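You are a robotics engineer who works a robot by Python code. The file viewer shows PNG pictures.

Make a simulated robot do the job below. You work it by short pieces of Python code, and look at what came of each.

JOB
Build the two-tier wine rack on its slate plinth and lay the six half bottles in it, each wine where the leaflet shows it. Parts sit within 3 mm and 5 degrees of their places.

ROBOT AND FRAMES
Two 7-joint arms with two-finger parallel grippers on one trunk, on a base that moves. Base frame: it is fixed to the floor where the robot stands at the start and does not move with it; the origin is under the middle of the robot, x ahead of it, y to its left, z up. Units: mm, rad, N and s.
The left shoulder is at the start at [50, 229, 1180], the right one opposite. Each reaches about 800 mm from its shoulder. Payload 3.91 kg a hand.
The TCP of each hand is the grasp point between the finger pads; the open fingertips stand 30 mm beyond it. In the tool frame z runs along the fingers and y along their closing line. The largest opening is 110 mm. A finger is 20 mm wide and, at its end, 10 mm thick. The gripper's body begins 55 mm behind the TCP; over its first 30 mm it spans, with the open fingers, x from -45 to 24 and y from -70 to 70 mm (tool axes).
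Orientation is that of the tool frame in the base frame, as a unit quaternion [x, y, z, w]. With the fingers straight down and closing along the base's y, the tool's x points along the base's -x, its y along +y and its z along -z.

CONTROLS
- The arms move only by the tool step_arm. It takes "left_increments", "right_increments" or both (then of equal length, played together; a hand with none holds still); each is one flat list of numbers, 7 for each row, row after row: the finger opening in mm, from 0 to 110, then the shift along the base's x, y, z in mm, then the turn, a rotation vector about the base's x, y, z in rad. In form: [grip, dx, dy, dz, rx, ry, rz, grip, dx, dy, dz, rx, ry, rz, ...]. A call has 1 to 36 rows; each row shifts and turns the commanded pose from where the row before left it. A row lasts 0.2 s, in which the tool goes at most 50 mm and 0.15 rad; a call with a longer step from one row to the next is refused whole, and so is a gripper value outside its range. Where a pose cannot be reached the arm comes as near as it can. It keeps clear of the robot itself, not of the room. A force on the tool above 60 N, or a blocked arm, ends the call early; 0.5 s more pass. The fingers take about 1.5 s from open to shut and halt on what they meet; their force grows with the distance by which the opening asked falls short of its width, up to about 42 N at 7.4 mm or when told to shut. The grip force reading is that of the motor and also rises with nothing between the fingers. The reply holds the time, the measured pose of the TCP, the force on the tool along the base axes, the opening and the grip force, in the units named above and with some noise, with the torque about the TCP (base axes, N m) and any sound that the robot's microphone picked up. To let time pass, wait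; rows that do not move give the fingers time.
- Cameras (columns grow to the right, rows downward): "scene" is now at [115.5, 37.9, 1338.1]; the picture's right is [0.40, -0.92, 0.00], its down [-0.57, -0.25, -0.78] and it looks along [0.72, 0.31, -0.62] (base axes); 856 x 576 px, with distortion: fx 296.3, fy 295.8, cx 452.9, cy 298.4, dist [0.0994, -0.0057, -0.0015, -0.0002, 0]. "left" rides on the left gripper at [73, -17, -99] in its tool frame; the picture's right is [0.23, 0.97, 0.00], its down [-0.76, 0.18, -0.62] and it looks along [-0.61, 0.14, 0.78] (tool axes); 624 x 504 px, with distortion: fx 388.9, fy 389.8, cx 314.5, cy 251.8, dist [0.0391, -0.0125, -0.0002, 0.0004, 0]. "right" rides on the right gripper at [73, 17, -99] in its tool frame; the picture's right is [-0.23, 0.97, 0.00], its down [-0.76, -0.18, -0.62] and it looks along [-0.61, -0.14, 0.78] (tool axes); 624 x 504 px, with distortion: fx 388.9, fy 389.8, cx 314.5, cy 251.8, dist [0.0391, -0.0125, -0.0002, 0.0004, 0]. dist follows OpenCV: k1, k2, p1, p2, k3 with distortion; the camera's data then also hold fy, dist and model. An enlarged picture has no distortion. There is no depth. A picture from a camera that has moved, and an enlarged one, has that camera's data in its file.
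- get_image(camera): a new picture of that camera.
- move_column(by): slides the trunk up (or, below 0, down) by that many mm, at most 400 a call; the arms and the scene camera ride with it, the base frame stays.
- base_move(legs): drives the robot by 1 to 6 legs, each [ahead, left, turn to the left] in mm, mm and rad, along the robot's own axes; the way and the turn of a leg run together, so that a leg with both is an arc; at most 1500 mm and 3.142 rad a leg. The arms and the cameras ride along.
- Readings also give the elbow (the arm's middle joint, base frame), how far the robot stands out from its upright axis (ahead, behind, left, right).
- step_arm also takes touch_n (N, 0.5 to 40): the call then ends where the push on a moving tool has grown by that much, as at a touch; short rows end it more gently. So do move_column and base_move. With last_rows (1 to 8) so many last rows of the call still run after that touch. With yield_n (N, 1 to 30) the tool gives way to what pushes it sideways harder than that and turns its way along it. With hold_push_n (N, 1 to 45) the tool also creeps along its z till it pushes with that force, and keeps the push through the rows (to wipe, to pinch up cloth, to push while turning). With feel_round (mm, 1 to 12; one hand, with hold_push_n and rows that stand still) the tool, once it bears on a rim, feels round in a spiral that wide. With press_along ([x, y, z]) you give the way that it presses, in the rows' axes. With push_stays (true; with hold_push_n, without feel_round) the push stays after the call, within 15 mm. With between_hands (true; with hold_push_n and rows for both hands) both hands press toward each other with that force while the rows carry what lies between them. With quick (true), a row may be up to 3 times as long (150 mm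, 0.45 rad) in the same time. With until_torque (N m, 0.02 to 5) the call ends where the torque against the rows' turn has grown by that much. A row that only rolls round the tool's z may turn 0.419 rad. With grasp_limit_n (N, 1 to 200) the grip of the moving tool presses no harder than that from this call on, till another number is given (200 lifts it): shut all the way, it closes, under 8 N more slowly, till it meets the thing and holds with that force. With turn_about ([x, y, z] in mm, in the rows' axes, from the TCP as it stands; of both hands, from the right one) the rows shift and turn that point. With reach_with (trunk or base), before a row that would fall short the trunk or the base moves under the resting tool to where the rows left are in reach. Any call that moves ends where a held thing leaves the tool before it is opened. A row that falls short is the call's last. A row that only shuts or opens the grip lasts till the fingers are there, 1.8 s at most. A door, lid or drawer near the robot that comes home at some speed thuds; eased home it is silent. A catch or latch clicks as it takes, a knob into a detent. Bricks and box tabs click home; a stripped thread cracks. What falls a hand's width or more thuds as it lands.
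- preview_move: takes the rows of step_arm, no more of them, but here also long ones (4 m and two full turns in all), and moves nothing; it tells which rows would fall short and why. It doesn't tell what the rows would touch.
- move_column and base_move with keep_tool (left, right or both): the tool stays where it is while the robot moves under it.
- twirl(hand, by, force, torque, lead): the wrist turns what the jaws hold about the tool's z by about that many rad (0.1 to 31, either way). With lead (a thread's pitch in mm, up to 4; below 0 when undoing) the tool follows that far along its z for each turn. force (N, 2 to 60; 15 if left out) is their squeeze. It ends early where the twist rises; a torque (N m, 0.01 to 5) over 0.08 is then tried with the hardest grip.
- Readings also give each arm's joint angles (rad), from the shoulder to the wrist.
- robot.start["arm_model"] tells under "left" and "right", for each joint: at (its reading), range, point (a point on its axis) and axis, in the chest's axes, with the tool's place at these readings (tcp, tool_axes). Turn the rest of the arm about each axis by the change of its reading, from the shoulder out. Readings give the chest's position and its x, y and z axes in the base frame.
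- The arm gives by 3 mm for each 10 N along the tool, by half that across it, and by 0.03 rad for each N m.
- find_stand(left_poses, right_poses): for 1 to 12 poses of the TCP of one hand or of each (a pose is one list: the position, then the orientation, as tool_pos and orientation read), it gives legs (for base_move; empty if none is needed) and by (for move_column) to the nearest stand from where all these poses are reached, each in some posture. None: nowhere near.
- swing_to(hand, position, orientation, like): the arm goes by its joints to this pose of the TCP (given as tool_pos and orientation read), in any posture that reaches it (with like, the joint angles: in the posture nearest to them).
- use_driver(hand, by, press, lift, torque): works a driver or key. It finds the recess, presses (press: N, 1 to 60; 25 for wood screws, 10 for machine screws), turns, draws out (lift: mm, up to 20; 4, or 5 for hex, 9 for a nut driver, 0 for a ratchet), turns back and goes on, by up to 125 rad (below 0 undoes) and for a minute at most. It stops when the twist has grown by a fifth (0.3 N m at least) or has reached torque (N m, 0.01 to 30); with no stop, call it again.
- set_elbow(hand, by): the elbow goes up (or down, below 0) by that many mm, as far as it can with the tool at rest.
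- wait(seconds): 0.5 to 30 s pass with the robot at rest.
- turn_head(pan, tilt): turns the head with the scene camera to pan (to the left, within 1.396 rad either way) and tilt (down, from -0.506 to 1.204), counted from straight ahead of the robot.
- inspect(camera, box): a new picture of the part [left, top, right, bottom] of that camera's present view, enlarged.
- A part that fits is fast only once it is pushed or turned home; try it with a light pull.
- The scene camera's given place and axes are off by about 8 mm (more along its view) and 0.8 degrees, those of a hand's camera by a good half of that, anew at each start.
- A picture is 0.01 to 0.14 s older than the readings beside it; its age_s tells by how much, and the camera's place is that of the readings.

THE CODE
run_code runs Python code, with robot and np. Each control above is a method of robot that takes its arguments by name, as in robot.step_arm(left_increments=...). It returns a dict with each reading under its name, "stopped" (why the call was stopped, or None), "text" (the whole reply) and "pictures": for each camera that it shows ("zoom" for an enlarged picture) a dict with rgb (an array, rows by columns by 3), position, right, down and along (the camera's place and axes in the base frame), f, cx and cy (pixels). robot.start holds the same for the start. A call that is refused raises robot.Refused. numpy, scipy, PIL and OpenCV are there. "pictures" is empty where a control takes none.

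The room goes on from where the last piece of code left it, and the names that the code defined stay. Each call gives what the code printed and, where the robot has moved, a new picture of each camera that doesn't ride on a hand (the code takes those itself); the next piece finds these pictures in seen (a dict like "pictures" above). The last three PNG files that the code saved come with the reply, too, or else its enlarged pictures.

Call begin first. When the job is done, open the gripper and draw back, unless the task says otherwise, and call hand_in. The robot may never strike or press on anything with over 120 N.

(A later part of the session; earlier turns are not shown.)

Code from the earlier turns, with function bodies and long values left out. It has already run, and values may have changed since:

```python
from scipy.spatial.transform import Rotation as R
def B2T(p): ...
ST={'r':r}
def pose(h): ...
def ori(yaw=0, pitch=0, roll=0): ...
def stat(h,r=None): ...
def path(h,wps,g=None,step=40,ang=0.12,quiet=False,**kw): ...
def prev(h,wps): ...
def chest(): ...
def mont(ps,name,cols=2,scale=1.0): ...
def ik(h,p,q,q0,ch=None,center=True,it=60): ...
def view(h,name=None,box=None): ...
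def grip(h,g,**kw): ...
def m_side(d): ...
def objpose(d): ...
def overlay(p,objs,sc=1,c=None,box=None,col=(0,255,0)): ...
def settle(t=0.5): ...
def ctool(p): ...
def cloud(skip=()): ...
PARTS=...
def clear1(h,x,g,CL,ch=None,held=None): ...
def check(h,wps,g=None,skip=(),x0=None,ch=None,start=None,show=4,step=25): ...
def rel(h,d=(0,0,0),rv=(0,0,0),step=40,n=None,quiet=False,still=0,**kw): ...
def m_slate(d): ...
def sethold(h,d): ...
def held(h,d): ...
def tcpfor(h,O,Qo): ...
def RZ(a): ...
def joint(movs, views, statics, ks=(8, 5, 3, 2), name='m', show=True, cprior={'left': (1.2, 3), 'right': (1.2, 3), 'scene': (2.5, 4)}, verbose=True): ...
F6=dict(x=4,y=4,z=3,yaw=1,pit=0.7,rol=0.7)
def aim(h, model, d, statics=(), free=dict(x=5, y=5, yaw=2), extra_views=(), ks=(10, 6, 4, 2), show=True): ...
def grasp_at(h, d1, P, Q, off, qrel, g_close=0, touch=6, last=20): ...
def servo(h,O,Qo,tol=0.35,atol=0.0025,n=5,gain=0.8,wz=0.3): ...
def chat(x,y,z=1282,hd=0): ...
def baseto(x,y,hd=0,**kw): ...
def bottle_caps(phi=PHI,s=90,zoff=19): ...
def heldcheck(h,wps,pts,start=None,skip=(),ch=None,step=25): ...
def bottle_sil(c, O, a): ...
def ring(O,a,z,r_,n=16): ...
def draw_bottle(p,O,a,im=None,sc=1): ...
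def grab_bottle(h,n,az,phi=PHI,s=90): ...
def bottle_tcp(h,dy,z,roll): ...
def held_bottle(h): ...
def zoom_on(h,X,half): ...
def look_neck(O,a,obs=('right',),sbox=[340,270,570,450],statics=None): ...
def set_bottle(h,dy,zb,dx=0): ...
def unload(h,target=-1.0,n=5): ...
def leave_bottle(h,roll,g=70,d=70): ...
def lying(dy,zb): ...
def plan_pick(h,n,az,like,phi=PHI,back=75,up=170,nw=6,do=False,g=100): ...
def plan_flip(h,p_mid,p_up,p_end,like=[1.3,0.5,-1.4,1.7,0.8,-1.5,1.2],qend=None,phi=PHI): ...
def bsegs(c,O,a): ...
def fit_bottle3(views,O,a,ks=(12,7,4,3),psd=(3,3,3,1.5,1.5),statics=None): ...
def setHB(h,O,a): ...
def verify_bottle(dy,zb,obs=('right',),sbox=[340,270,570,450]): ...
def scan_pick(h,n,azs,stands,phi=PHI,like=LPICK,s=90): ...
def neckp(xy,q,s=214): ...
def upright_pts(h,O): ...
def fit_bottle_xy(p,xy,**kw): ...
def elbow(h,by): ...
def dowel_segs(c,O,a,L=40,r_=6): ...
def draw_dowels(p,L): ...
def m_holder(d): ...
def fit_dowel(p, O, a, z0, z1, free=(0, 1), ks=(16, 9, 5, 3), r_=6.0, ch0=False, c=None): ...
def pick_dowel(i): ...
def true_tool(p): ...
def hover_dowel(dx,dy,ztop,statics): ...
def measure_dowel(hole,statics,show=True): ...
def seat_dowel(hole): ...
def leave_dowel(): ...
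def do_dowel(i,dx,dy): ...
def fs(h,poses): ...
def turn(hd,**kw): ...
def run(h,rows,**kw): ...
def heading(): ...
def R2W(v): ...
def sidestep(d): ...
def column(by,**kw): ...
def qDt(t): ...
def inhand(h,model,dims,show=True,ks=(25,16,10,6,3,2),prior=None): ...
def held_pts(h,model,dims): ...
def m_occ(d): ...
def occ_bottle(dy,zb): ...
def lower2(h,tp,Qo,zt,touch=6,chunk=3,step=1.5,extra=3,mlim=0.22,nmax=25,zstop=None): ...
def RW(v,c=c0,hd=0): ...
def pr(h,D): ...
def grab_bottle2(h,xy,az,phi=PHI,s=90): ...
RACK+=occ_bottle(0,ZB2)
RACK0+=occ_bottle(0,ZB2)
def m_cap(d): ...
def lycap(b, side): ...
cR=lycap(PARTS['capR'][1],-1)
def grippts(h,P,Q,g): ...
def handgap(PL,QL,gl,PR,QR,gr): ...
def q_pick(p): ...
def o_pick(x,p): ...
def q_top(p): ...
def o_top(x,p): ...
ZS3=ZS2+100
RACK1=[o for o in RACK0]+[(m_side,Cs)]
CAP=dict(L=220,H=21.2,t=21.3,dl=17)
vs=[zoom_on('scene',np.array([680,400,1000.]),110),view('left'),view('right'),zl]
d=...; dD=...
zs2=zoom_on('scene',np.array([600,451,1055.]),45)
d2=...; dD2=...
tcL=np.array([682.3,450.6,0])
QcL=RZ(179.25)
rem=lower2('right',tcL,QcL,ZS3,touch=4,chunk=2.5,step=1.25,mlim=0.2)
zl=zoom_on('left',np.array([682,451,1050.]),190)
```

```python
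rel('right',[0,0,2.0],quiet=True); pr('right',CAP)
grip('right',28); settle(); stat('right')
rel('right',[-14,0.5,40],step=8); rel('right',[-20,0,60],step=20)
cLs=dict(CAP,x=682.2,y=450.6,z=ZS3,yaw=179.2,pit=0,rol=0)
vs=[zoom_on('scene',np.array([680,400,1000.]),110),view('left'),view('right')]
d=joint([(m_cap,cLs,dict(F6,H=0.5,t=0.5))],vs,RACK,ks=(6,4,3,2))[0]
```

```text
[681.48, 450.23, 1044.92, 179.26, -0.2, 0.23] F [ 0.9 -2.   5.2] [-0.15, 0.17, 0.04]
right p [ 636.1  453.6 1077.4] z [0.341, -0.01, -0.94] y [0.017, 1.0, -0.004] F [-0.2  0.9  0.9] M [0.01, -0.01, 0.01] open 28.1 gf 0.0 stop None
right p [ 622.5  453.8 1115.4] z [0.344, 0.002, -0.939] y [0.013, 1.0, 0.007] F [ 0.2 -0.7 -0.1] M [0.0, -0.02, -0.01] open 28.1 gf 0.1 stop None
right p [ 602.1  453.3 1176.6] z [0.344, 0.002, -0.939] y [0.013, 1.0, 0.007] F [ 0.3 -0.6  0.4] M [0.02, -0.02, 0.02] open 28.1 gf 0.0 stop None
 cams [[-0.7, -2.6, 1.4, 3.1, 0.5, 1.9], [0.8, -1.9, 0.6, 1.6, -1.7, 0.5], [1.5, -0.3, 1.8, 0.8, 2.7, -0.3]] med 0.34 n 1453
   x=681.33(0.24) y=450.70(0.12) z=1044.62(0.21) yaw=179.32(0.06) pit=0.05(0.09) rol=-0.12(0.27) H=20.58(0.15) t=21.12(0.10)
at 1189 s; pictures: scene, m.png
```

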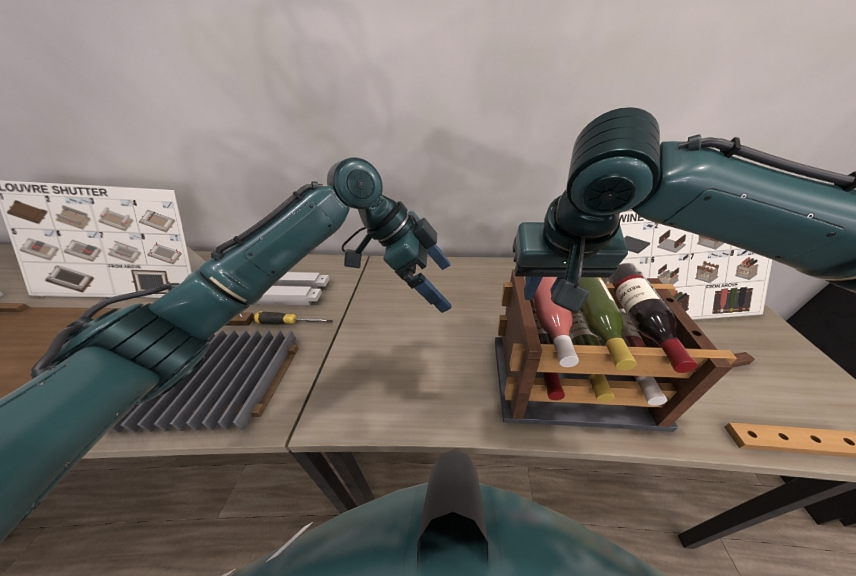

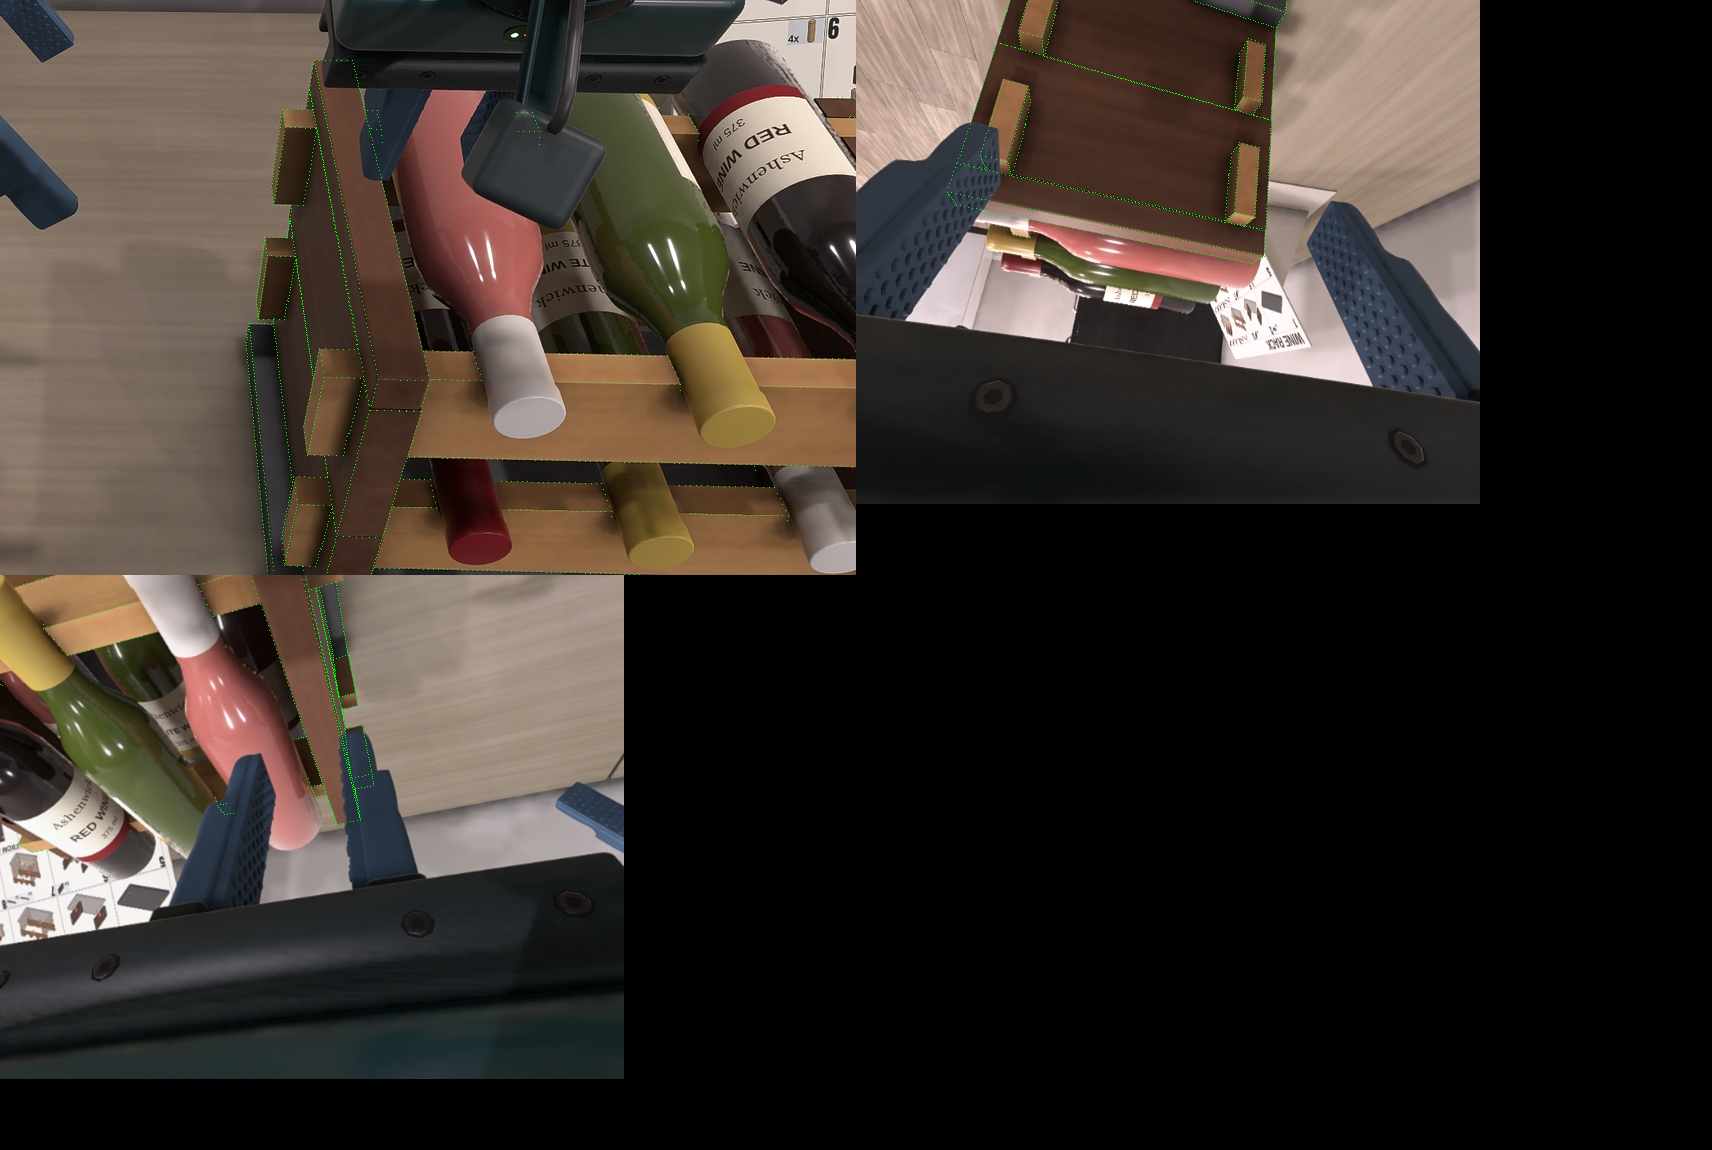

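```python
cLs=dict(cLs,H=21.6); RACK.append((m_cap,cLs)); RACK0.append((m_cap,cLs)); PARTS['capLs']=(m_cap,cLs)
cR=dict(cR,**CAP); O,Qo=objpose(cR)
CL=cloud(('capR',))
for p in (0,-10):
  Pp,Qp=O+Qo.apply(o_pick(-72,p)),Qo*q_pick(p); print(Pp)
  for st in [(190,-200,1280,0),(190,-300,1280,0),(190,-350,1280,20),(150,-400,1280,25)]:
    ch=chat(*st); x,e,m,el=ik('left',Pp,Qp,[1.1,0.3,-1.5,1.4,1.1,-1.4,2.6],ch); res,_=clear1('left',x,50,CL,ch); res.sort()
    print(p,st,x.round(2).tolist(),'e %.1f m %.2f'%(e,m),el.round(),[(a_,k,int(d_)) for d_,a_,k in res[:4]])
print('mirror, right hand at the rack end')
for xx,p in ((70,0),(66,0),(64,5)):
    Pp,Qp=O+Qo.apply(o_pick(xx,p)),Qo*q_pick(p); ch=chat(190,60,1280)
    x,e,m,el=ik('right',Pp,Qp,[1.1,0.5,-1.5,1.4,1.1,-1.4,-0.8],ch); res,_=clear1('right',x,50,CL,ch); res.sort()
    print(Pp,x.round(2).tolist(),'e %.1f m %.2f'%(e,m),el.round(),[(a_,k,int(d_)) for d_,a_,k in res[:5]])
```

```text
[742.5 -70.8 853.5]
0 (190, -200, 1280, 0) [1.04, 0.27, -1.37, 0.92, 1.13, -1.31, 2.48] e 0.0 m 0.52 [ 505.   92. 1130.] [('table', 'any', 2), ('R4', 'fore', 56), ('C', 'upper', 62), ('b2R', 'upper', 91)]
0 (190, -300, 1280, 0) [1.06, 0.48, -1.41, 0.99, 1.23, -1.26, 2.34] e 0.0 m 0.66 [ 488.   56. 1143.] [('table', 'any', 2), ('R4', 'fore', 88), ('leafbase', 'fing', 96), ('leaflet', 'fing', 96)]
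0 (190, -350, 1280, 20) [1.16, -0.23, -1.44, 0.03, 1.32, -1.18, 1.76] e 22.7 m 0.00 [ 447. -109. 1164.] [('table', 'any', 4), ('holder', 'fing', 88), ('leafbase', 'fing', 118), ('leaflet', 'fing', 118)]
0 (150, -400, 1280, 25) [1.17, -0.25, -1.47, 0.03, 1.33, -1.2, 1.69] e 87.2 m 0.00 [ 386. -143. 1167.] [('table', 'any', 10), ('holder', 'fing', 30), ('R1', 'body', 170), ('R2', 'body', 171)]
[741.2 -65.7 854.8]
-10 (190, -200, 1280, 0) [1.0, 0.38, -1.31, 1.03, 1.21, -1.19, 2.42] e 0.0 m 0.58 [ 491.  125. 1124.] [('table', 'any', 2), ('R4', 'fore', 33), ('C', 'fore', 40), ('b2R', 'upper', 70)]
-10 (190, -300, 1280, 0) [1.01, 0.57, -1.35, 1.04, 1.35, -1.15, 2.24] e 0.0 m 0.76 [ 473.   80. 1140.] [('table', 'any', 2), ('R4', 'fore', 67), ('C', 'fore', 78), ('leafbase', 'fing', 98)]
-10 (190, -350, 1280, 20) [1.16, -0.17, -1.37, 0.03, 1.46, -1.17, 1.62] e 19.1 m 0.00 [ 445.  -91. 1163.] [('table', 'any', 3), ('holder', 'body', 86), ('leafbase', 'fing', 116), ('leaflet', 'fing', 116)]
-10 (150, -400, 1280, 25) [1.17, -0.2, -1.38, 0.03, 1.45, -1.19, 1.56] e 87.3 m 0.00 [ 384. -127. 1166.] [('table', 'any', 8), ('holder', 'fing', 29), ('R2', 'body', 157), ('R1', 'body', 158)]
mirror, right hand at the rack end
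[707.9  67.  853.5] [1.1, -0.02, -1.56, 0.82, 1.2, -1.27, -0.92] e 0.0 m 0.38 [ 516. -144. 1140.] [('table', 'any', 2), ('R1', 'body', 14), ('R2', 'body', 22), ('C', 'body', 30), ('A', 'body', 30)]
[708.9  63.1 853.5] [1.1, -0.01, -1.56, 0.83, 1.21, -1.27, -0.92] e 0.0 m 0.39 [ 516. -147. 1140.] [('table', 'any', 2), ('R1', 'body', 17), ('R2', 'body', 24), ('C', 'body', 34), ('A', 'body', 34)]
[710.   58.6 854.3] [1.09, 0.05, -1.54, 0.87, 1.27, -1.23, -0.97] e 0.0 m 0.45 [ 516. -163. 1138.] [('table', 'any', 2), ('R1', 'body', 26), ('R2', 'body', 34), ('A', 'body', 43), ('C', 'body', 45)]
at 1189 s; pictures: none, as the robot has not moved
```

```python
c0=chest()[0]
WR=[(RW([370,-170,1185],c0),ori(0,20))]; check('right',WR,g=50); path('right',WR,g=50)
Pp,Qp=O+Qo.apply(o_pick(-72,5)),Qo*q_pick(5)
WL=[([690,700,1160],ori(-60,20)),([680,760,1175],ori(0,8)),([690,770,1175],ori(60,0)),([700,770,1175],Qp)]
check('left',WL,g=50); prev('left',WL); print([round(handgap(w[0],w[1],50,*pose('right'),50)) for w in WL])
```

```text
-> [ 534.7  410.  1185. ] err 0.0 margin 0.17 j [1.49, 0.87, -1.16, 2.34, 1.43, -1.82, 1.4] elb [ 429.  126. 1274.] [('capLs', 'fing', 82), ('b2L', 'fing', 88), ('R4', 'fing', 103), ('D', 'fing', 103)]
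right p [ 536.7  411.6 1185.9] z [0.338, -0.005, -0.941] y [0.007, 1.0, -0.003] F [0.2 0.3 0.6] M [-0.01, 0.0, 0.01] open 49.8 gf 0.2 stop None
-> [ 690.  700. 1160.] err 0.0 margin 0.31 j [1.26, 0.55, -0.93, 1.62, 1.35, -1.69, -0.12] elb [ 478.  959. 1208.] [('capLs', 'fing', 150), ('R4', 'fing', 151), ('R2', 'fing', 155), ('D', 'fing', 158)]
-> [ 680.  760. 1175.] err 0.0 margin 0.03 j [1.32, 0.57, -0.94, 1.62, 1.24, -1.98, 0.88] elb [ 480.  963. 1225.] [('capLs', 'fing', 220), ('R4', 'fing', 222), ('D', 'fing', 228), ('R2', 'fing', 231)]
-> [ 690.  770. 1175.] err 0.9 margin 0.00 j [1.39, 0.54, -1.01, 1.45, 1.34, -2.01, 1.86] elb [ 487.  955. 1242.] [('capLs', 'fing', 272), ('R4', 'fing', 274), ('R2', 'fing', 276), ('D', 'fing', 281)]
-> [ 700.  770. 1175.] err 0.9 margin 0.00 j [1.47, 0.51, -1.13, 1.36, 1.35, -2.01, 2.6] elb [ 495.  944. 1261.] [('capLs', 'cam', 278), ('R2', 'cam', 284), ('D', 'cam', 294), ('R4', 'cam', 295)]
every row is in reach
[183, 223, 209, 239]
at 1190 s; pictures: scene
```

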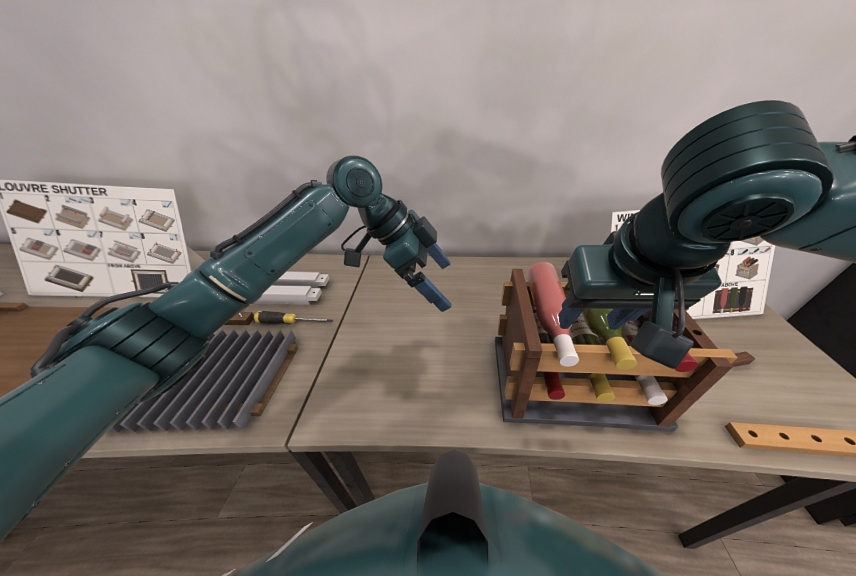

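```python
elbow('left',80)
WL=[([690,700,1155],ori(-60,20)),([690,760,1165],ori(0,10)),([700,770,1165],ori(60,0)),([705,770,1165],Qp)]
check('left',WL,g=50); path('left',WL,g=50)
print(ST['r']['left_joint angles'],B2T(ST['r']['left_elbow']))
baseto(185,-260,0)
WL=[(Pp+[0,-15,230],Qp),(Pp+[0,-5,120],Qp)]; check('left',WL+[(Pp,Qp)],g=50,skip=('capR',)); prev('left',WL+[(Pp,Qp)])
```

```text
elbow [ 490.5  949.5 1246.8] [1.44, 0.52, -1.368, 1.464, 1.789, -1.213, -0.654]
-> [ 690.  700. 1155.] err 0.0 margin 0.66 j [1.61, 0.67, -1.47, 1.62, 1.64, -1.35, -0.09] elb [ 469.  987. 1295.] [('capLs', 'fing', 149), ('R4', 'fing', 150), ('R2', 'fing', 154), ('D', 'fing', 157)]
-> [ 690.  760. 1165.] err 0.0 margin 0.44 j [1.72, 0.68, -1.56, 1.61, 1.55, -1.56, 0.93] elb [ 465.  989. 1321.] [('capLs', 'fing', 218), ('R4', 'fing', 220), ('D', 'fing', 226), ('R2', 'fing', 228)]
-> [ 700.  770. 1165.] err 0.0 margin 0.33 j [1.72, 0.6, -1.57, 1.4, 1.68, -1.67, 1.85] elb [ 478.  970. 1322.] [('capLs', 'fing', 268), ('R2', 'fing', 271), ('R4', 'fing', 272), ('D', 'fing', 276)]
-> [ 705.  770. 1165.] err 0.0 margin 0.29 j [1.75, 0.54, -1.62, 1.34, 1.67, -1.72, 2.61] elb [ 486.  954. 1330.] [('capLs', 'cam', 271), ('R2', 'cam', 276), ('D', 'cam', 286), ('R4', 'cam', 290)]
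left p [ 706.6  770.2 1164.8] z [-0.024, 0.085, -0.996] y [-0.97, -0.242, 0.003] F [-0.2  0.5  0.1] M [0.01, -0.0, -0.03] open 50.2 gf 0.1 stop None
[1.751, 0.538, -1.616, 1.326, 1.663, -1.73, 2.599] [ 488.7  952.  1324.3]
base [ 185.9 -256.8 1279.3] hd 0.2 dt 7.7 None ['stops so far: 1']
-> [ 743.1  -88.3 1084.3] err 0.0 margin 0.31 j [1.62, 0.46, -1.67, 1.25, 1.59, -1.59, 2.6] elb [ 521.   93. 1290.] [('R4', 'upper', 194), ('C', 'upper', 195), ('R2', 'body', 202), ('b2R', 'upper', 203)]
-> [743.1 -78.3 974.3] err 0.0 margin 0.40 j [1.44, 0.44, -1.74, 1.18, 1.49, -1.4, 2.57] elb [ 520.   89. 1238.] [('table', 'any', 123), ('R4', 'fore', 145), ('C', 'upper', 147), ('leaflet', 'fing', 151)]
-> [743.1 -73.3 854.3] err 0.0 margin 0.44 j [1.23, 0.32, -1.78, 0.9, 1.44, -1.19, 2.47] elb [ 516.   52. 1174.] [('table', 'any', 3), ('leafbase', 'fing', 96), ('leaflet', 'fing', 96), ('R4', 'fore', 103)]
every row is in reach
at 1205 s; pictures: scene
```

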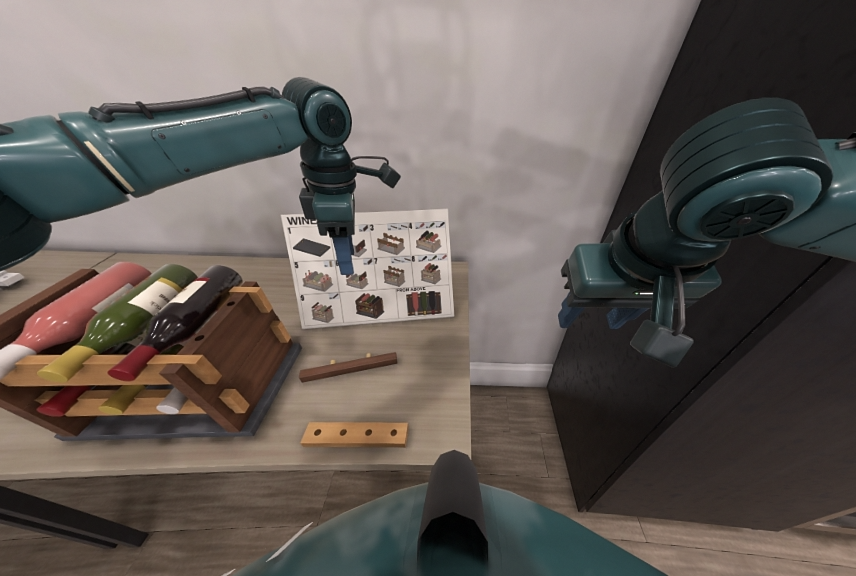

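```python
zL=[view('scene',None,[295,285,350,330]),view('scene',None,[342,283,398,326]),view('scene',None,[394,280,454,325])]
mont(zL,'z')
path('left',WL,g=50,step=30)
d1,P,Q=aim('left',m_cap,cR)
```

```text
left p [742.4 -77.1 975. ] z [-0.026, 0.087, -0.996] y [-0.97, -0.245, 0.004] F [0.2 0.  0. ] M [0.01, -0.0, -0.01] open 50.2 gf 0.0 stop None
x=734.03(0.13) y=3.57(0.17) yaw=104.15(0.11) | n 152 med 0.54
  rel [  -7.6   80.9 -143.9] ctool-tcp [-0.8 -0.2 -0.1]
at 1207 s; pictures: scene, z.png, m.png
```

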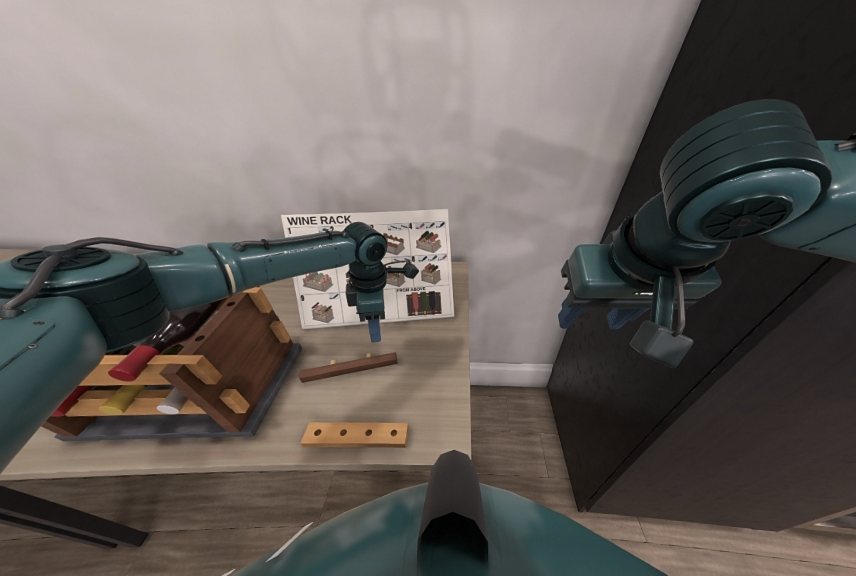

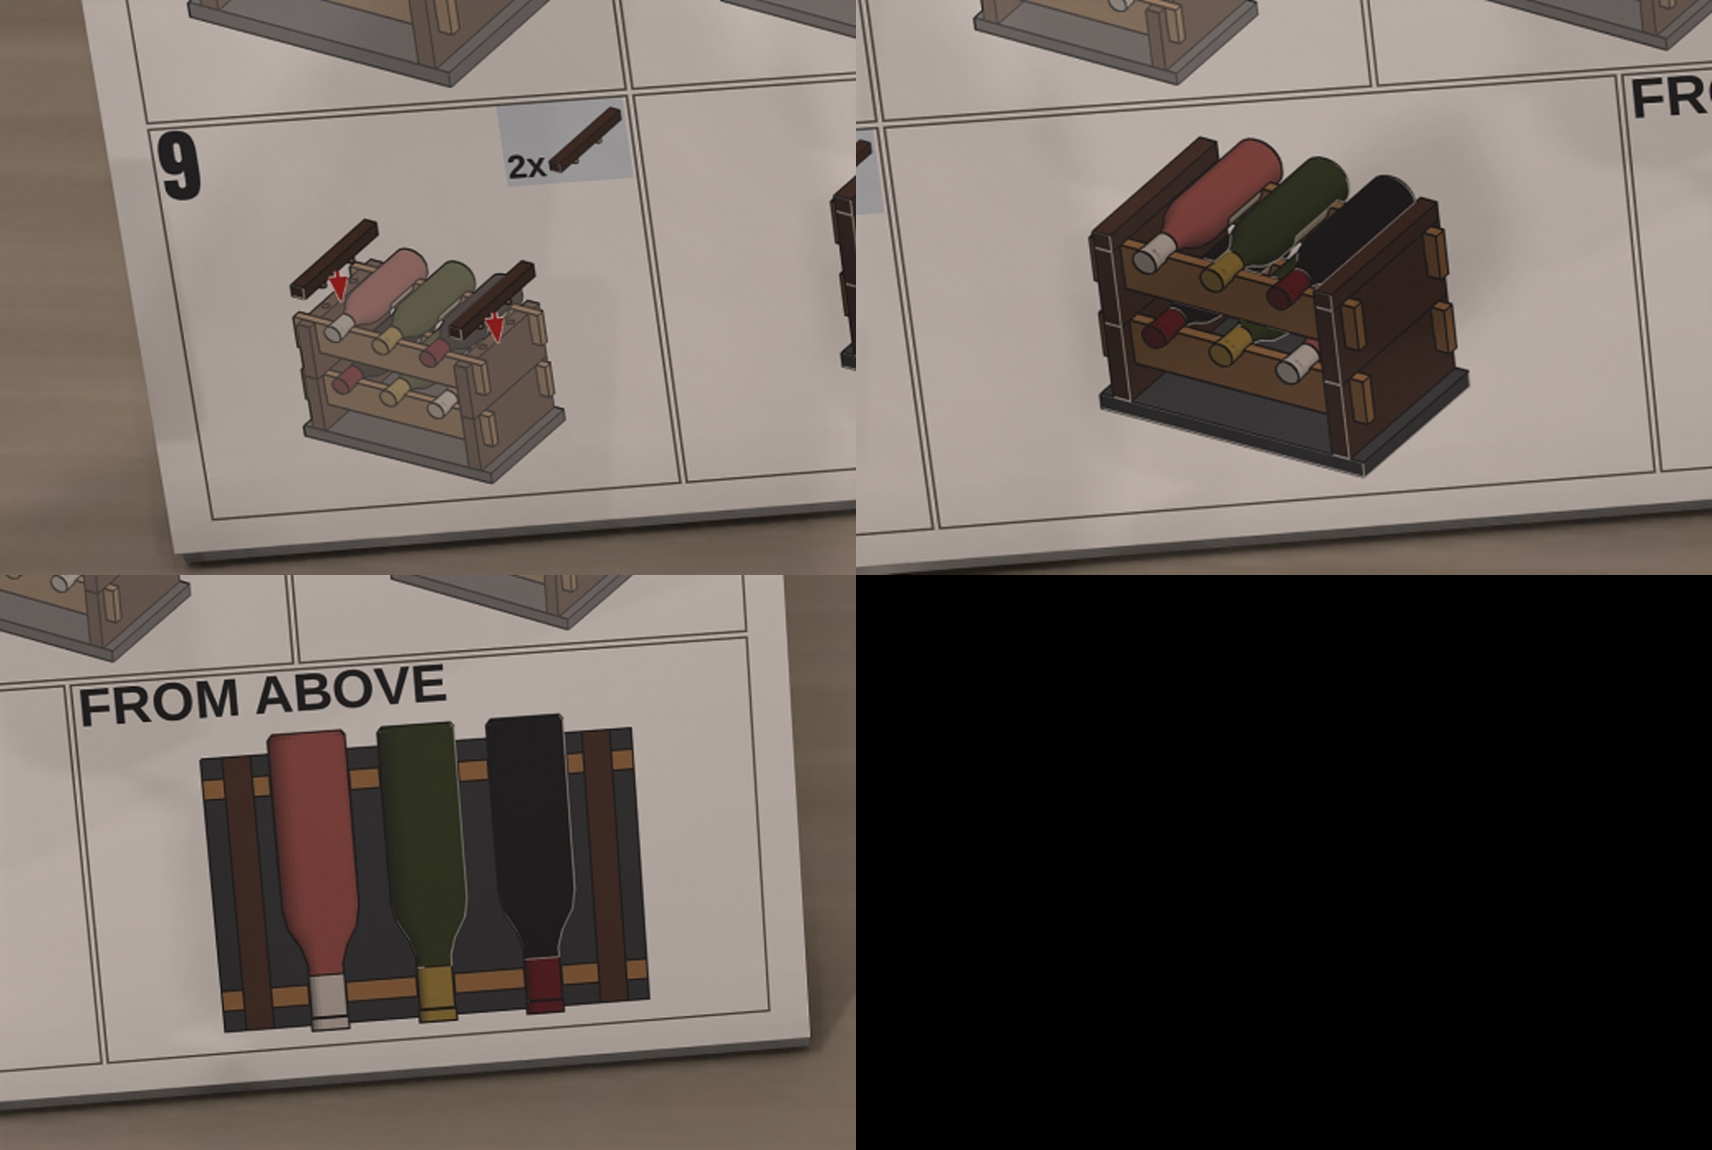

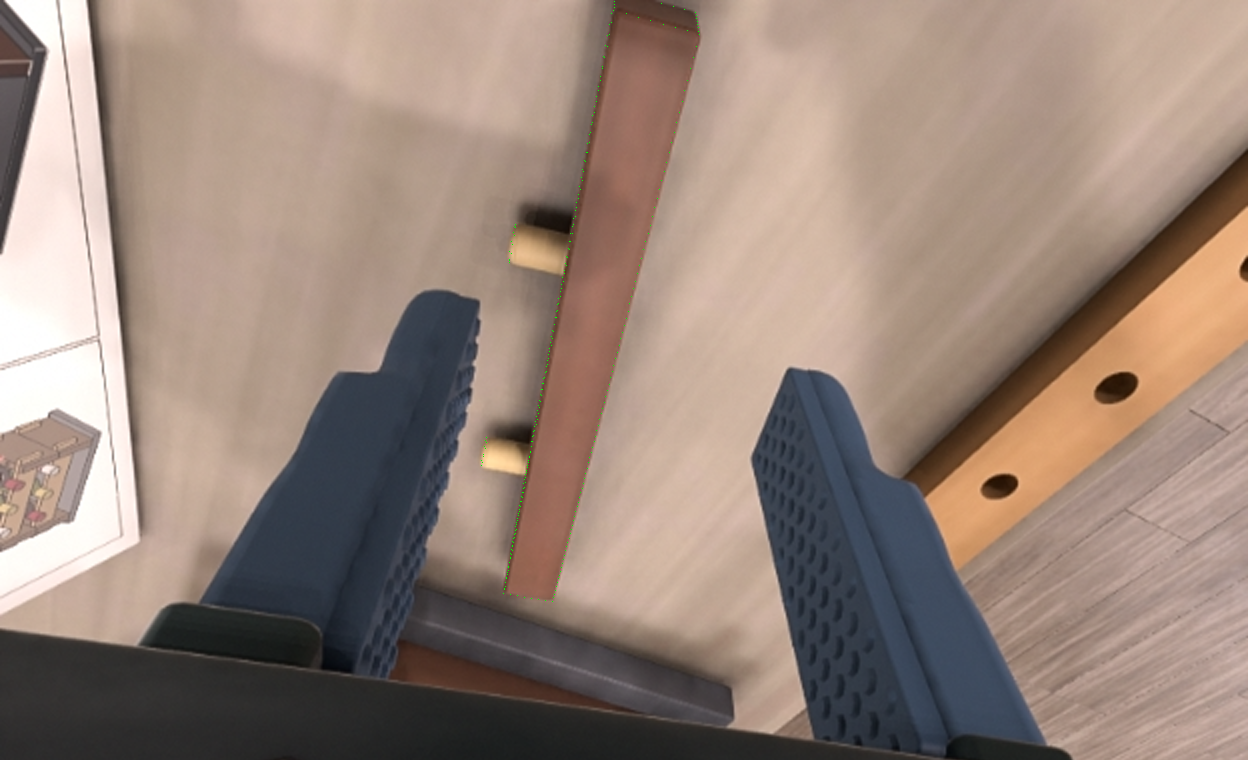

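```python
ok=grasp_at('left',d1,P,Q,o_pick(-72,5),q_pick(5),touch=5)
if ok:
    rel('left',[0,0,25],step=8)
    pts=held_pts('left',m_cap,CAP); del PARTS['capR']
    WL=[([735,-85,1165],Qp),([715,-70,1168],ori(50,3)),([660,-50,1168],ori(-4.5,10))]
    check('left',WL,g=22); heldcheck('left',WL,pts)
```

```text
left p [743.5 -69.9 854.3] z [-0.022, 0.076, -0.997] y [-0.97, -0.243, 0.003] F [ 0.6 -0.6  0.3] M [0.02, 0.0, -0.02] open 50.2 gf 0.1 stop None
  miss [ 0.8  1.3 -0. ]
left p [743.5 -69.9 854.6] z [-0.022, 0.076, -0.997] y [-0.97, -0.243, 0.003] F [ 1.1  0.8 -0.2] M [0.03, -0.02, 0.03] open 21.0 gf 42.0 stop None
left p [744.5 -69.8 880.1] z [-0.021, 0.075, -0.997] y [-0.97, -0.243, 0.002] F [-0.4 -0.  -0.7] M [-0.06, -0.02, 0.0] open 21.0 gf 42.1 stop None
-> [ 735.  -85. 1165.] err 0.0 margin 0.27 j [1.74, 0.48, -1.61, 1.27, 1.66, -1.73, 2.6] elb [ 515.   97. 1325.] [('table', 'any', 52), ('R4', 'fore', 112), ('C', 'upper', 119), ('leaflet', 'body', 123)]
-> [ 715.  -70. 1168.] err 0.0 margin 0.28 j [1.74, 0.6, -1.56, 1.45, 1.64, -1.69, 1.72] elb [ 497.  133. 1321.] [('R2', 'fing', 216), ('b2R', 'upper', 219), ('C', 'upper', 222), ('R4', 'upper', 225)]
-> [ 660.  -50. 1168.] err 0.0 margin 0.32 j [1.73, 0.85, -1.53, 1.84, 1.58, -1.6, 0.91] elb [ 451.  192. 1313.] [('R4', 'fing', 202), ('C', 'fing', 209), ('R2', 'fing', 209), ('b2R', 'upper', 213)]
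   held -> [ 735.  -85. 1165.] [('slate', 41), ('table', 47), ('C', 52), ('A', 52)]
   held -> [ 715.  -70. 1168.] [('R2', 93), ('C', 101), ('b2R', 117), ('R4', 138)]
   held -> [ 660.  -50. 1168.] [('R2', 131), ('C', 134), ('b2R', 155), ('leaflet', 163)]
at 1214 s; pictures: scene
```

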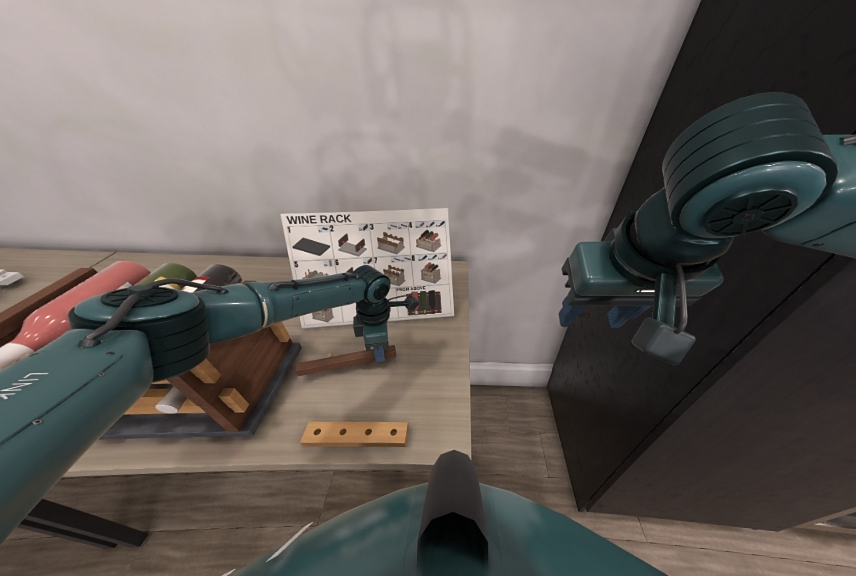

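```python
path('left',WL,step=30)
baseto(185,665,0)
P,Q=pose('left')
Oc=np.array([680,690,1010.]); Qc=RZ(-135); PL,QL=tcpfor('left',Oc,Qc)
P0=np.array([640,760,1060.]); rv=(QL*Q.inv()).as_rotvec(); print(np.degrees(np.linalg.norm(rv)))
WL=[(P0,Q)]+[(P0+(PL-P0)*f+[0,0,10*np.sin(np.pi*f)],R.from_rotvec(rv*f)*Q) for f in(0.25,0.5,0.75,1)]
check('left',WL,g=22); heldcheck('left',WL,pts); prev('left',WL); print([round(handgap(w[0],w[1],22,*pose('right'),50)) for w in WL])
```

```text
left p [ 659.2  -51.3 1168. ] z [0.172, -0.017, -0.985] y [0.078, 0.997, -0.004] F [-0.4  0.6  0.2] M [-0.01, 0.06, 0.03] open 21.0 gf 41.5 stop None
base [ 179.7  671.6 1282.9] hd 0.8 dt 8.3 None ['stops so far: 1']
142.49500859791377
-> [ 640.  760. 1060.] err 0.0 margin 0.45 j [1.54, 0.53, -1.65, 1.82, 1.35, -1.43, 1.24] elb [ 502. 1044. 1272.] [('table', 'any', 208), ('R4', 'body', 223), ('capLs', 'body', 233), ('D', 'body', 239)]
-> [ 658.8  759.7 1057.2] err 0.0 margin 0.50 j [1.58, 0.54, -1.82, 2.01, 0.85, -1.33, 1.1] elb [ 500. 1049. 1281.] [('table', 'any', 201), ('R4', 'body', 208), ('capLs', 'body', 218), ('D', 'body', 223)]
-> [ 677.7  759.3 1050.3] err 0.0 margin 0.42 j [1.56, 0.61, -2.03, 2.1, 0.2, -1.16, 0.98] elb [ 489. 1067. 1271.] [('table', 'any', 194), ('R4', 'body', 206), ('capLs', 'body', 218), ('D', 'body', 222)]
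-> [ 696.5  759.  1037.6] err 0.0 margin 0.39 j [1.47, 0.69, -2.18, 1.96, -0.56, -0.89, 0.98] elb [ 472. 1089. 1247.] [('table', 'any', 155), ('R4', 'body', 218), ('capLs', 'body', 234), ('D', 'body', 235)]
-> [ 715.4  758.6 1020.6] err 0.0 margin 0.33 j [1.4, 0.67, -2.23, 1.61, -1.51, -0.77, 1.37] elb [ 471. 1084. 1228.] [('table', 'any', 130), ('R2', 'fing', 254), ('R4', 'body', 256), ('R1', 'fing', 260)]
   held -> [ 640.  760. 1060.] [('table', 202), ('R2', 247), ('R4', 258), ('torso', 262)]
   held -> [ 658.8  759.7 1057.2] [('table', 188), ('R2', 197), ('capLs', 206), ('D', 211)]
   held -> [ 677.7  759.3 1050.3] [('R2', 147), ('capLs', 152), ('D', 162), ('table', 183)]
   held -> [ 696.5  759.  1037.6] [('capLs', 121), ('D', 127), ('R4', 128), ('R2', 136)]
   held -> [ 715.4  758.6 1020.6] [('R4', 112), ('capLs', 120), ('D', 123), ('R3', 141)]
every row is in reach
[138, 117, 168, 231, 249]
at 1228 s; pictures: scene
```

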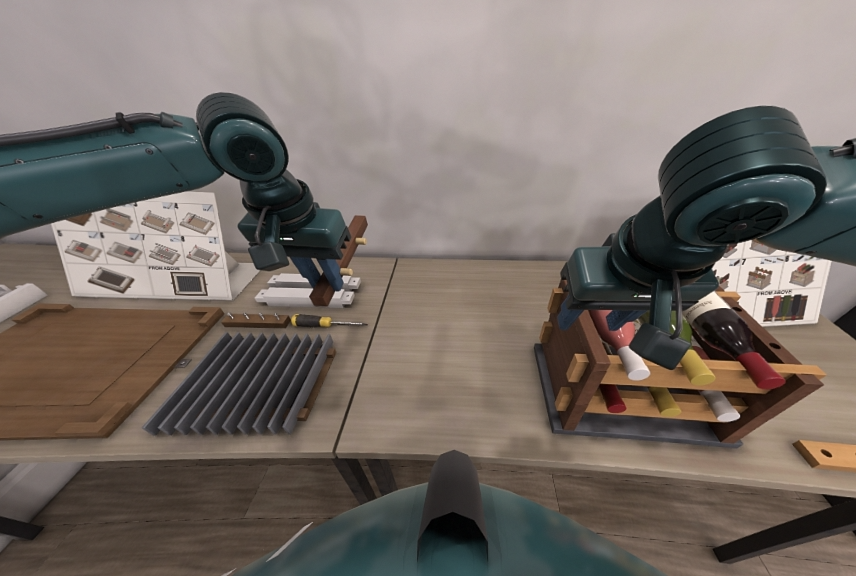

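```python
path('left',WL,step=25,ang=0.1)
dc=held('left',CAP); O,Qo=objpose(dc)
PR,QR_=O+Qo.apply(o_top(34,20)),Qo*q_top(20); ax=QR_.apply([0,0,1])
WR=[(PR-ax*110+[0,0,20],QR_),(PR-ax*70,QR_)]
check('right',WR+[(PR,QR_)],g=50); print('gap',handgap(*pose('left'),22,PR,QR_,50)); prev('right',WR+[(PR,QR_)])
path('right',WR,g=50,step=25)
vs=[view('right'),view('left'),zoom_on('scene',O,90)]
d=joint([(m_cap,held('left',CAP),dict(F6,yaw=1.5,pit=1.5,rol=1.5))],vs,[],ks=(10,6,4,2))[0]; print(dc)
```

```text
left p [ 715.1  757.7 1020.3] z [0.641, -0.768, -0.001] y [-0.002, -0.003, 1.0] F [ 0.4 -0.1 -0.9] M [0.07, -0.03, 0.01] open 21.1 gf 42.2 stop None
-> [ 621.2  631.  1167.5] err 0.0 margin 0.23 j [1.5, 0.54, -1.26, 1.95, 1.41, -1.56, 0.6] elb [ 510.  303. 1262.] [('capLs', 'fing', 89), ('R4', 'fing', 108), ('D', 'fing', 110), ('b2L', 'fing', 125)]
-> [ 631.   640.8 1110. ] err 0.0 margin 0.48 j [1.4, 0.53, -1.34, 1.92, 1.28, -1.46, 0.59] elb [ 510.  308. 1234.] [('b2M', 'upper', 117), ('capLs', 'body', 130), ('b2R', 'upper', 133), ('b2L', 'fore', 135)]
-> [ 648.1  657.9 1044.3] err 0.0 margin 0.58 j [1.3, 0.47, -1.42, 1.81, 1.16, -1.35, 0.56] elb [ 511.  325. 1203.] [('b2M', 'upper', 88), ('capLs', 'fore', 93), ('b2L', 'fore', 95), ('R4', 'cam', 109)]
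gap 59.66858215684443
every row is in reach
right p [ 631.5  641.4 1111. ] z [0.238, 0.249, -0.939] y [-0.708, 0.706, 0.007] F [-1.  -0.3 -0.3] M [0.01, -0.0, 0.01] open 49.8 gf 0.1 stop None
 cams [[0.3, 0.1, -1.2, -0.1, 0.6, 2.2], [0.3, -0.3, 0.5, 0.5, -0.7, 0.2], [-2.3, 1.5, 2.9, -1.0, 1.1, -2.1]] med 0.23 n 351
   x=679.36(0.94) y=687.10(0.96) z=1010.37(0.91) yaw=-135.16(0.14) pit=-0.12(0.16) rol=0.10(0.23)
{'L': 220, 'H': 21.2, 't': 21.3, 'dl': 17, 'x': np.float64(679.5960462722403), 'y': np.float64(689.2394297934236), 'z': np.float64(1009.3446040829327), 'yaw': np.float64(-135.1438410999531), 'pit': np.float64(0.22617356611136097), 'rol': np.float64(-0.037038661400114706)}
at 1238 s; pictures: scene, m.png
```

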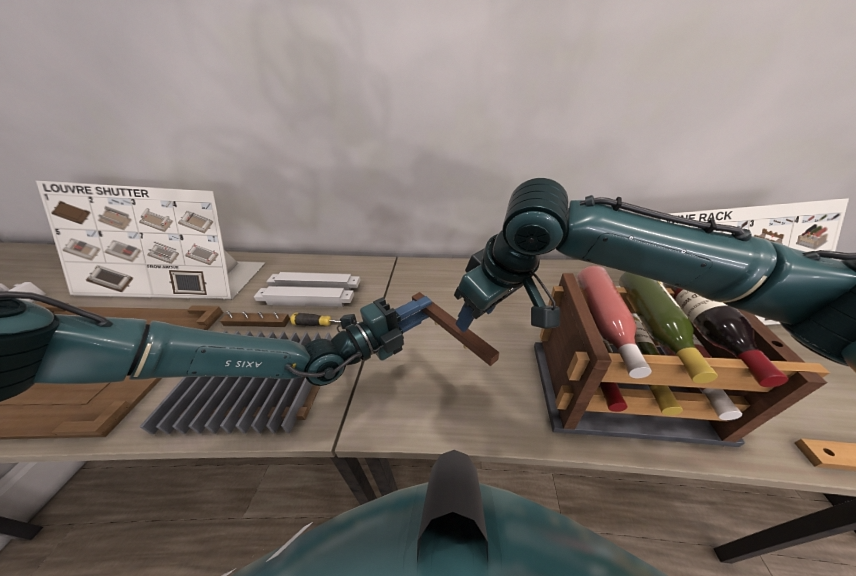

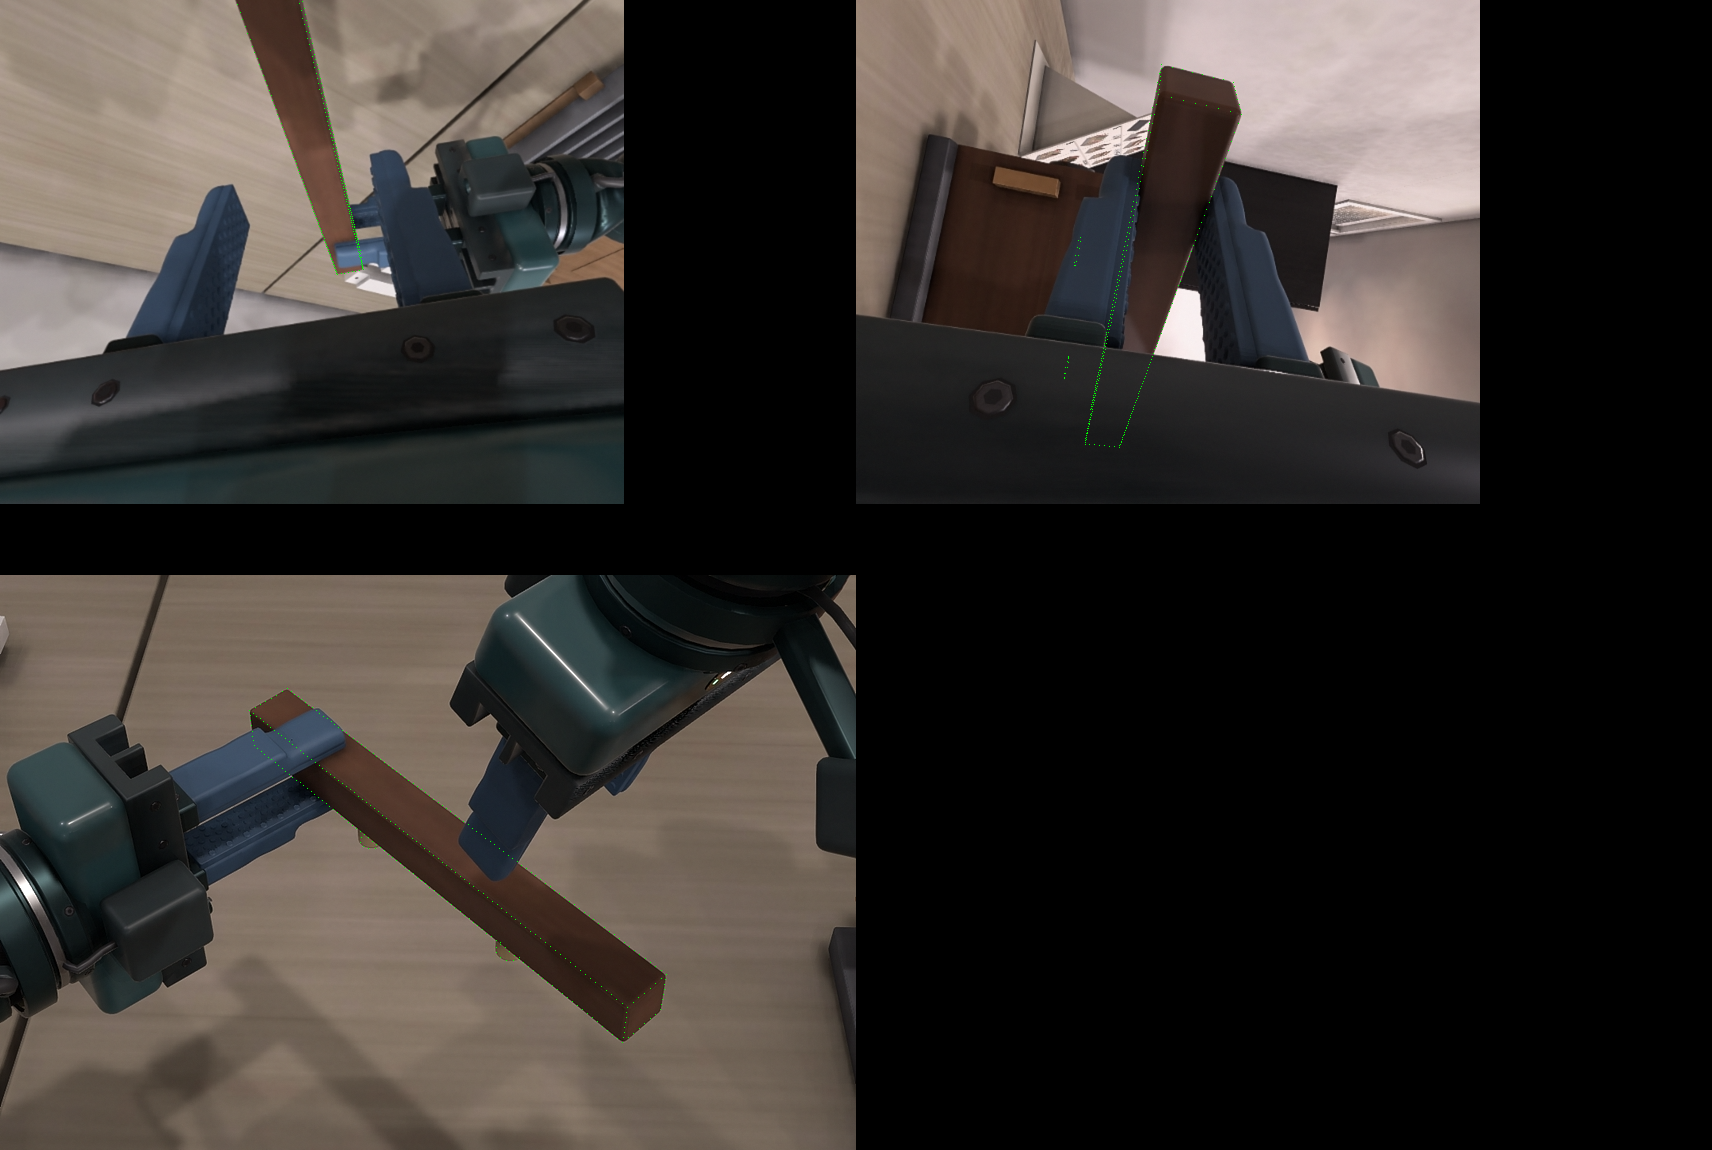

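```python
P,Q=ctool(vs[0])
ok=grasp_at('right',d,P,Q,o_top(34,20)+[0,0,0.5],q_top(20),touch=4)
r=ST['r']
if ok and 19<r['right_opening']<23 and r['right_finger_force']>38:
    grip('left',50); settle(); P,Q=pose('left'); rel('left',-Q.apply([0,0,80]),step=20); stat('right')
    pts=held_pts('right',m_cap,CAP)
    tcR=np.array([677.0,170.6,0]); QcR=RZ(179.2)
    ph,qh=tcpfor('right',[tcR[0],tcR[1],ZS3+32],QcR); pe,qe=tcpfor('right',[tcR[0],tcR[1],ZS3],QcR); print(ph,pe)
    P,Q=pose('right'); WR=[(P+[0,0,125],Q),([640,520,1180],qh)]
    x=check('right',WR,g=22); heldcheck('right',WR,pts)
```

```text
right p [ 647.9  659.  1044. ] z [0.245, 0.236, -0.94] y [-0.707, 0.707, -0.007] F [-0.5  0.2  0.5] M [0.01, -0.0, 0.02] open 49.8 gf 0.1 stop None
  miss [ 0.3  1.  -0.9]
right p [ 648.1  658.6 1043.9] z [0.245, 0.234, -0.941] y [-0.707, 0.707, -0.008] F [ 0.6 -0.4 -0.3] M [0.0, -0.04, -0.03] open 21.0 gf 41.9 stop None
left p [ 662.6  818.9 1021. ] z [0.642, -0.766, -0.0] y [-0.001, -0.002, 1.0] F [ 0.3 -0.8  0. ] M [-0.01, 0.01, -0.01] open 49.9 gf 0.0 stop None
right p [ 648.2  658.5 1043.5] z [0.243, 0.234, -0.941] y [-0.707, 0.707, -0.007] F [-0.2 -0.1  0.1] M [0.01, -0.0, 0.03] open 21.0 gf 42.2 stop None
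[ 633.6  171.2 1110.2] [ 633.6  171.2 1078.2]
-> [ 648.2  658.5 1168.5] err 0.0 margin 0.43 j [1.5, 0.43, -1.26, 1.8, 1.38, -1.57, 0.56] elb [ 526.  336. 1262.] [('b2M', 'upper', 95), ('b2L', 'fore', 105), ('capLs', 'fore', 106), ('R4', 'upper', 117)]
-> [ 640.  520. 1180.] err 0.0 margin 0.25 j [1.52, 0.74, -1.23, 2.02, 1.33, -1.76, 1.23] elb [ 478.  251. 1269.] [('capLs', 'fing', 90), ('D', 'fing', 110), ('R4', 'fing', 112), ('b2L', 'fing', 118)]
   held -> [ 648.2  658.5 1168.5] [('R4', 124), ('D', 141), ('capLs', 141), ('R3', 153)]
   held -> [ 640.  520. 1180.] [('capLs', 82), ('R2', 97), ('R4', 98), ('D', 99)]
at 1245 s; pictures: scene
```

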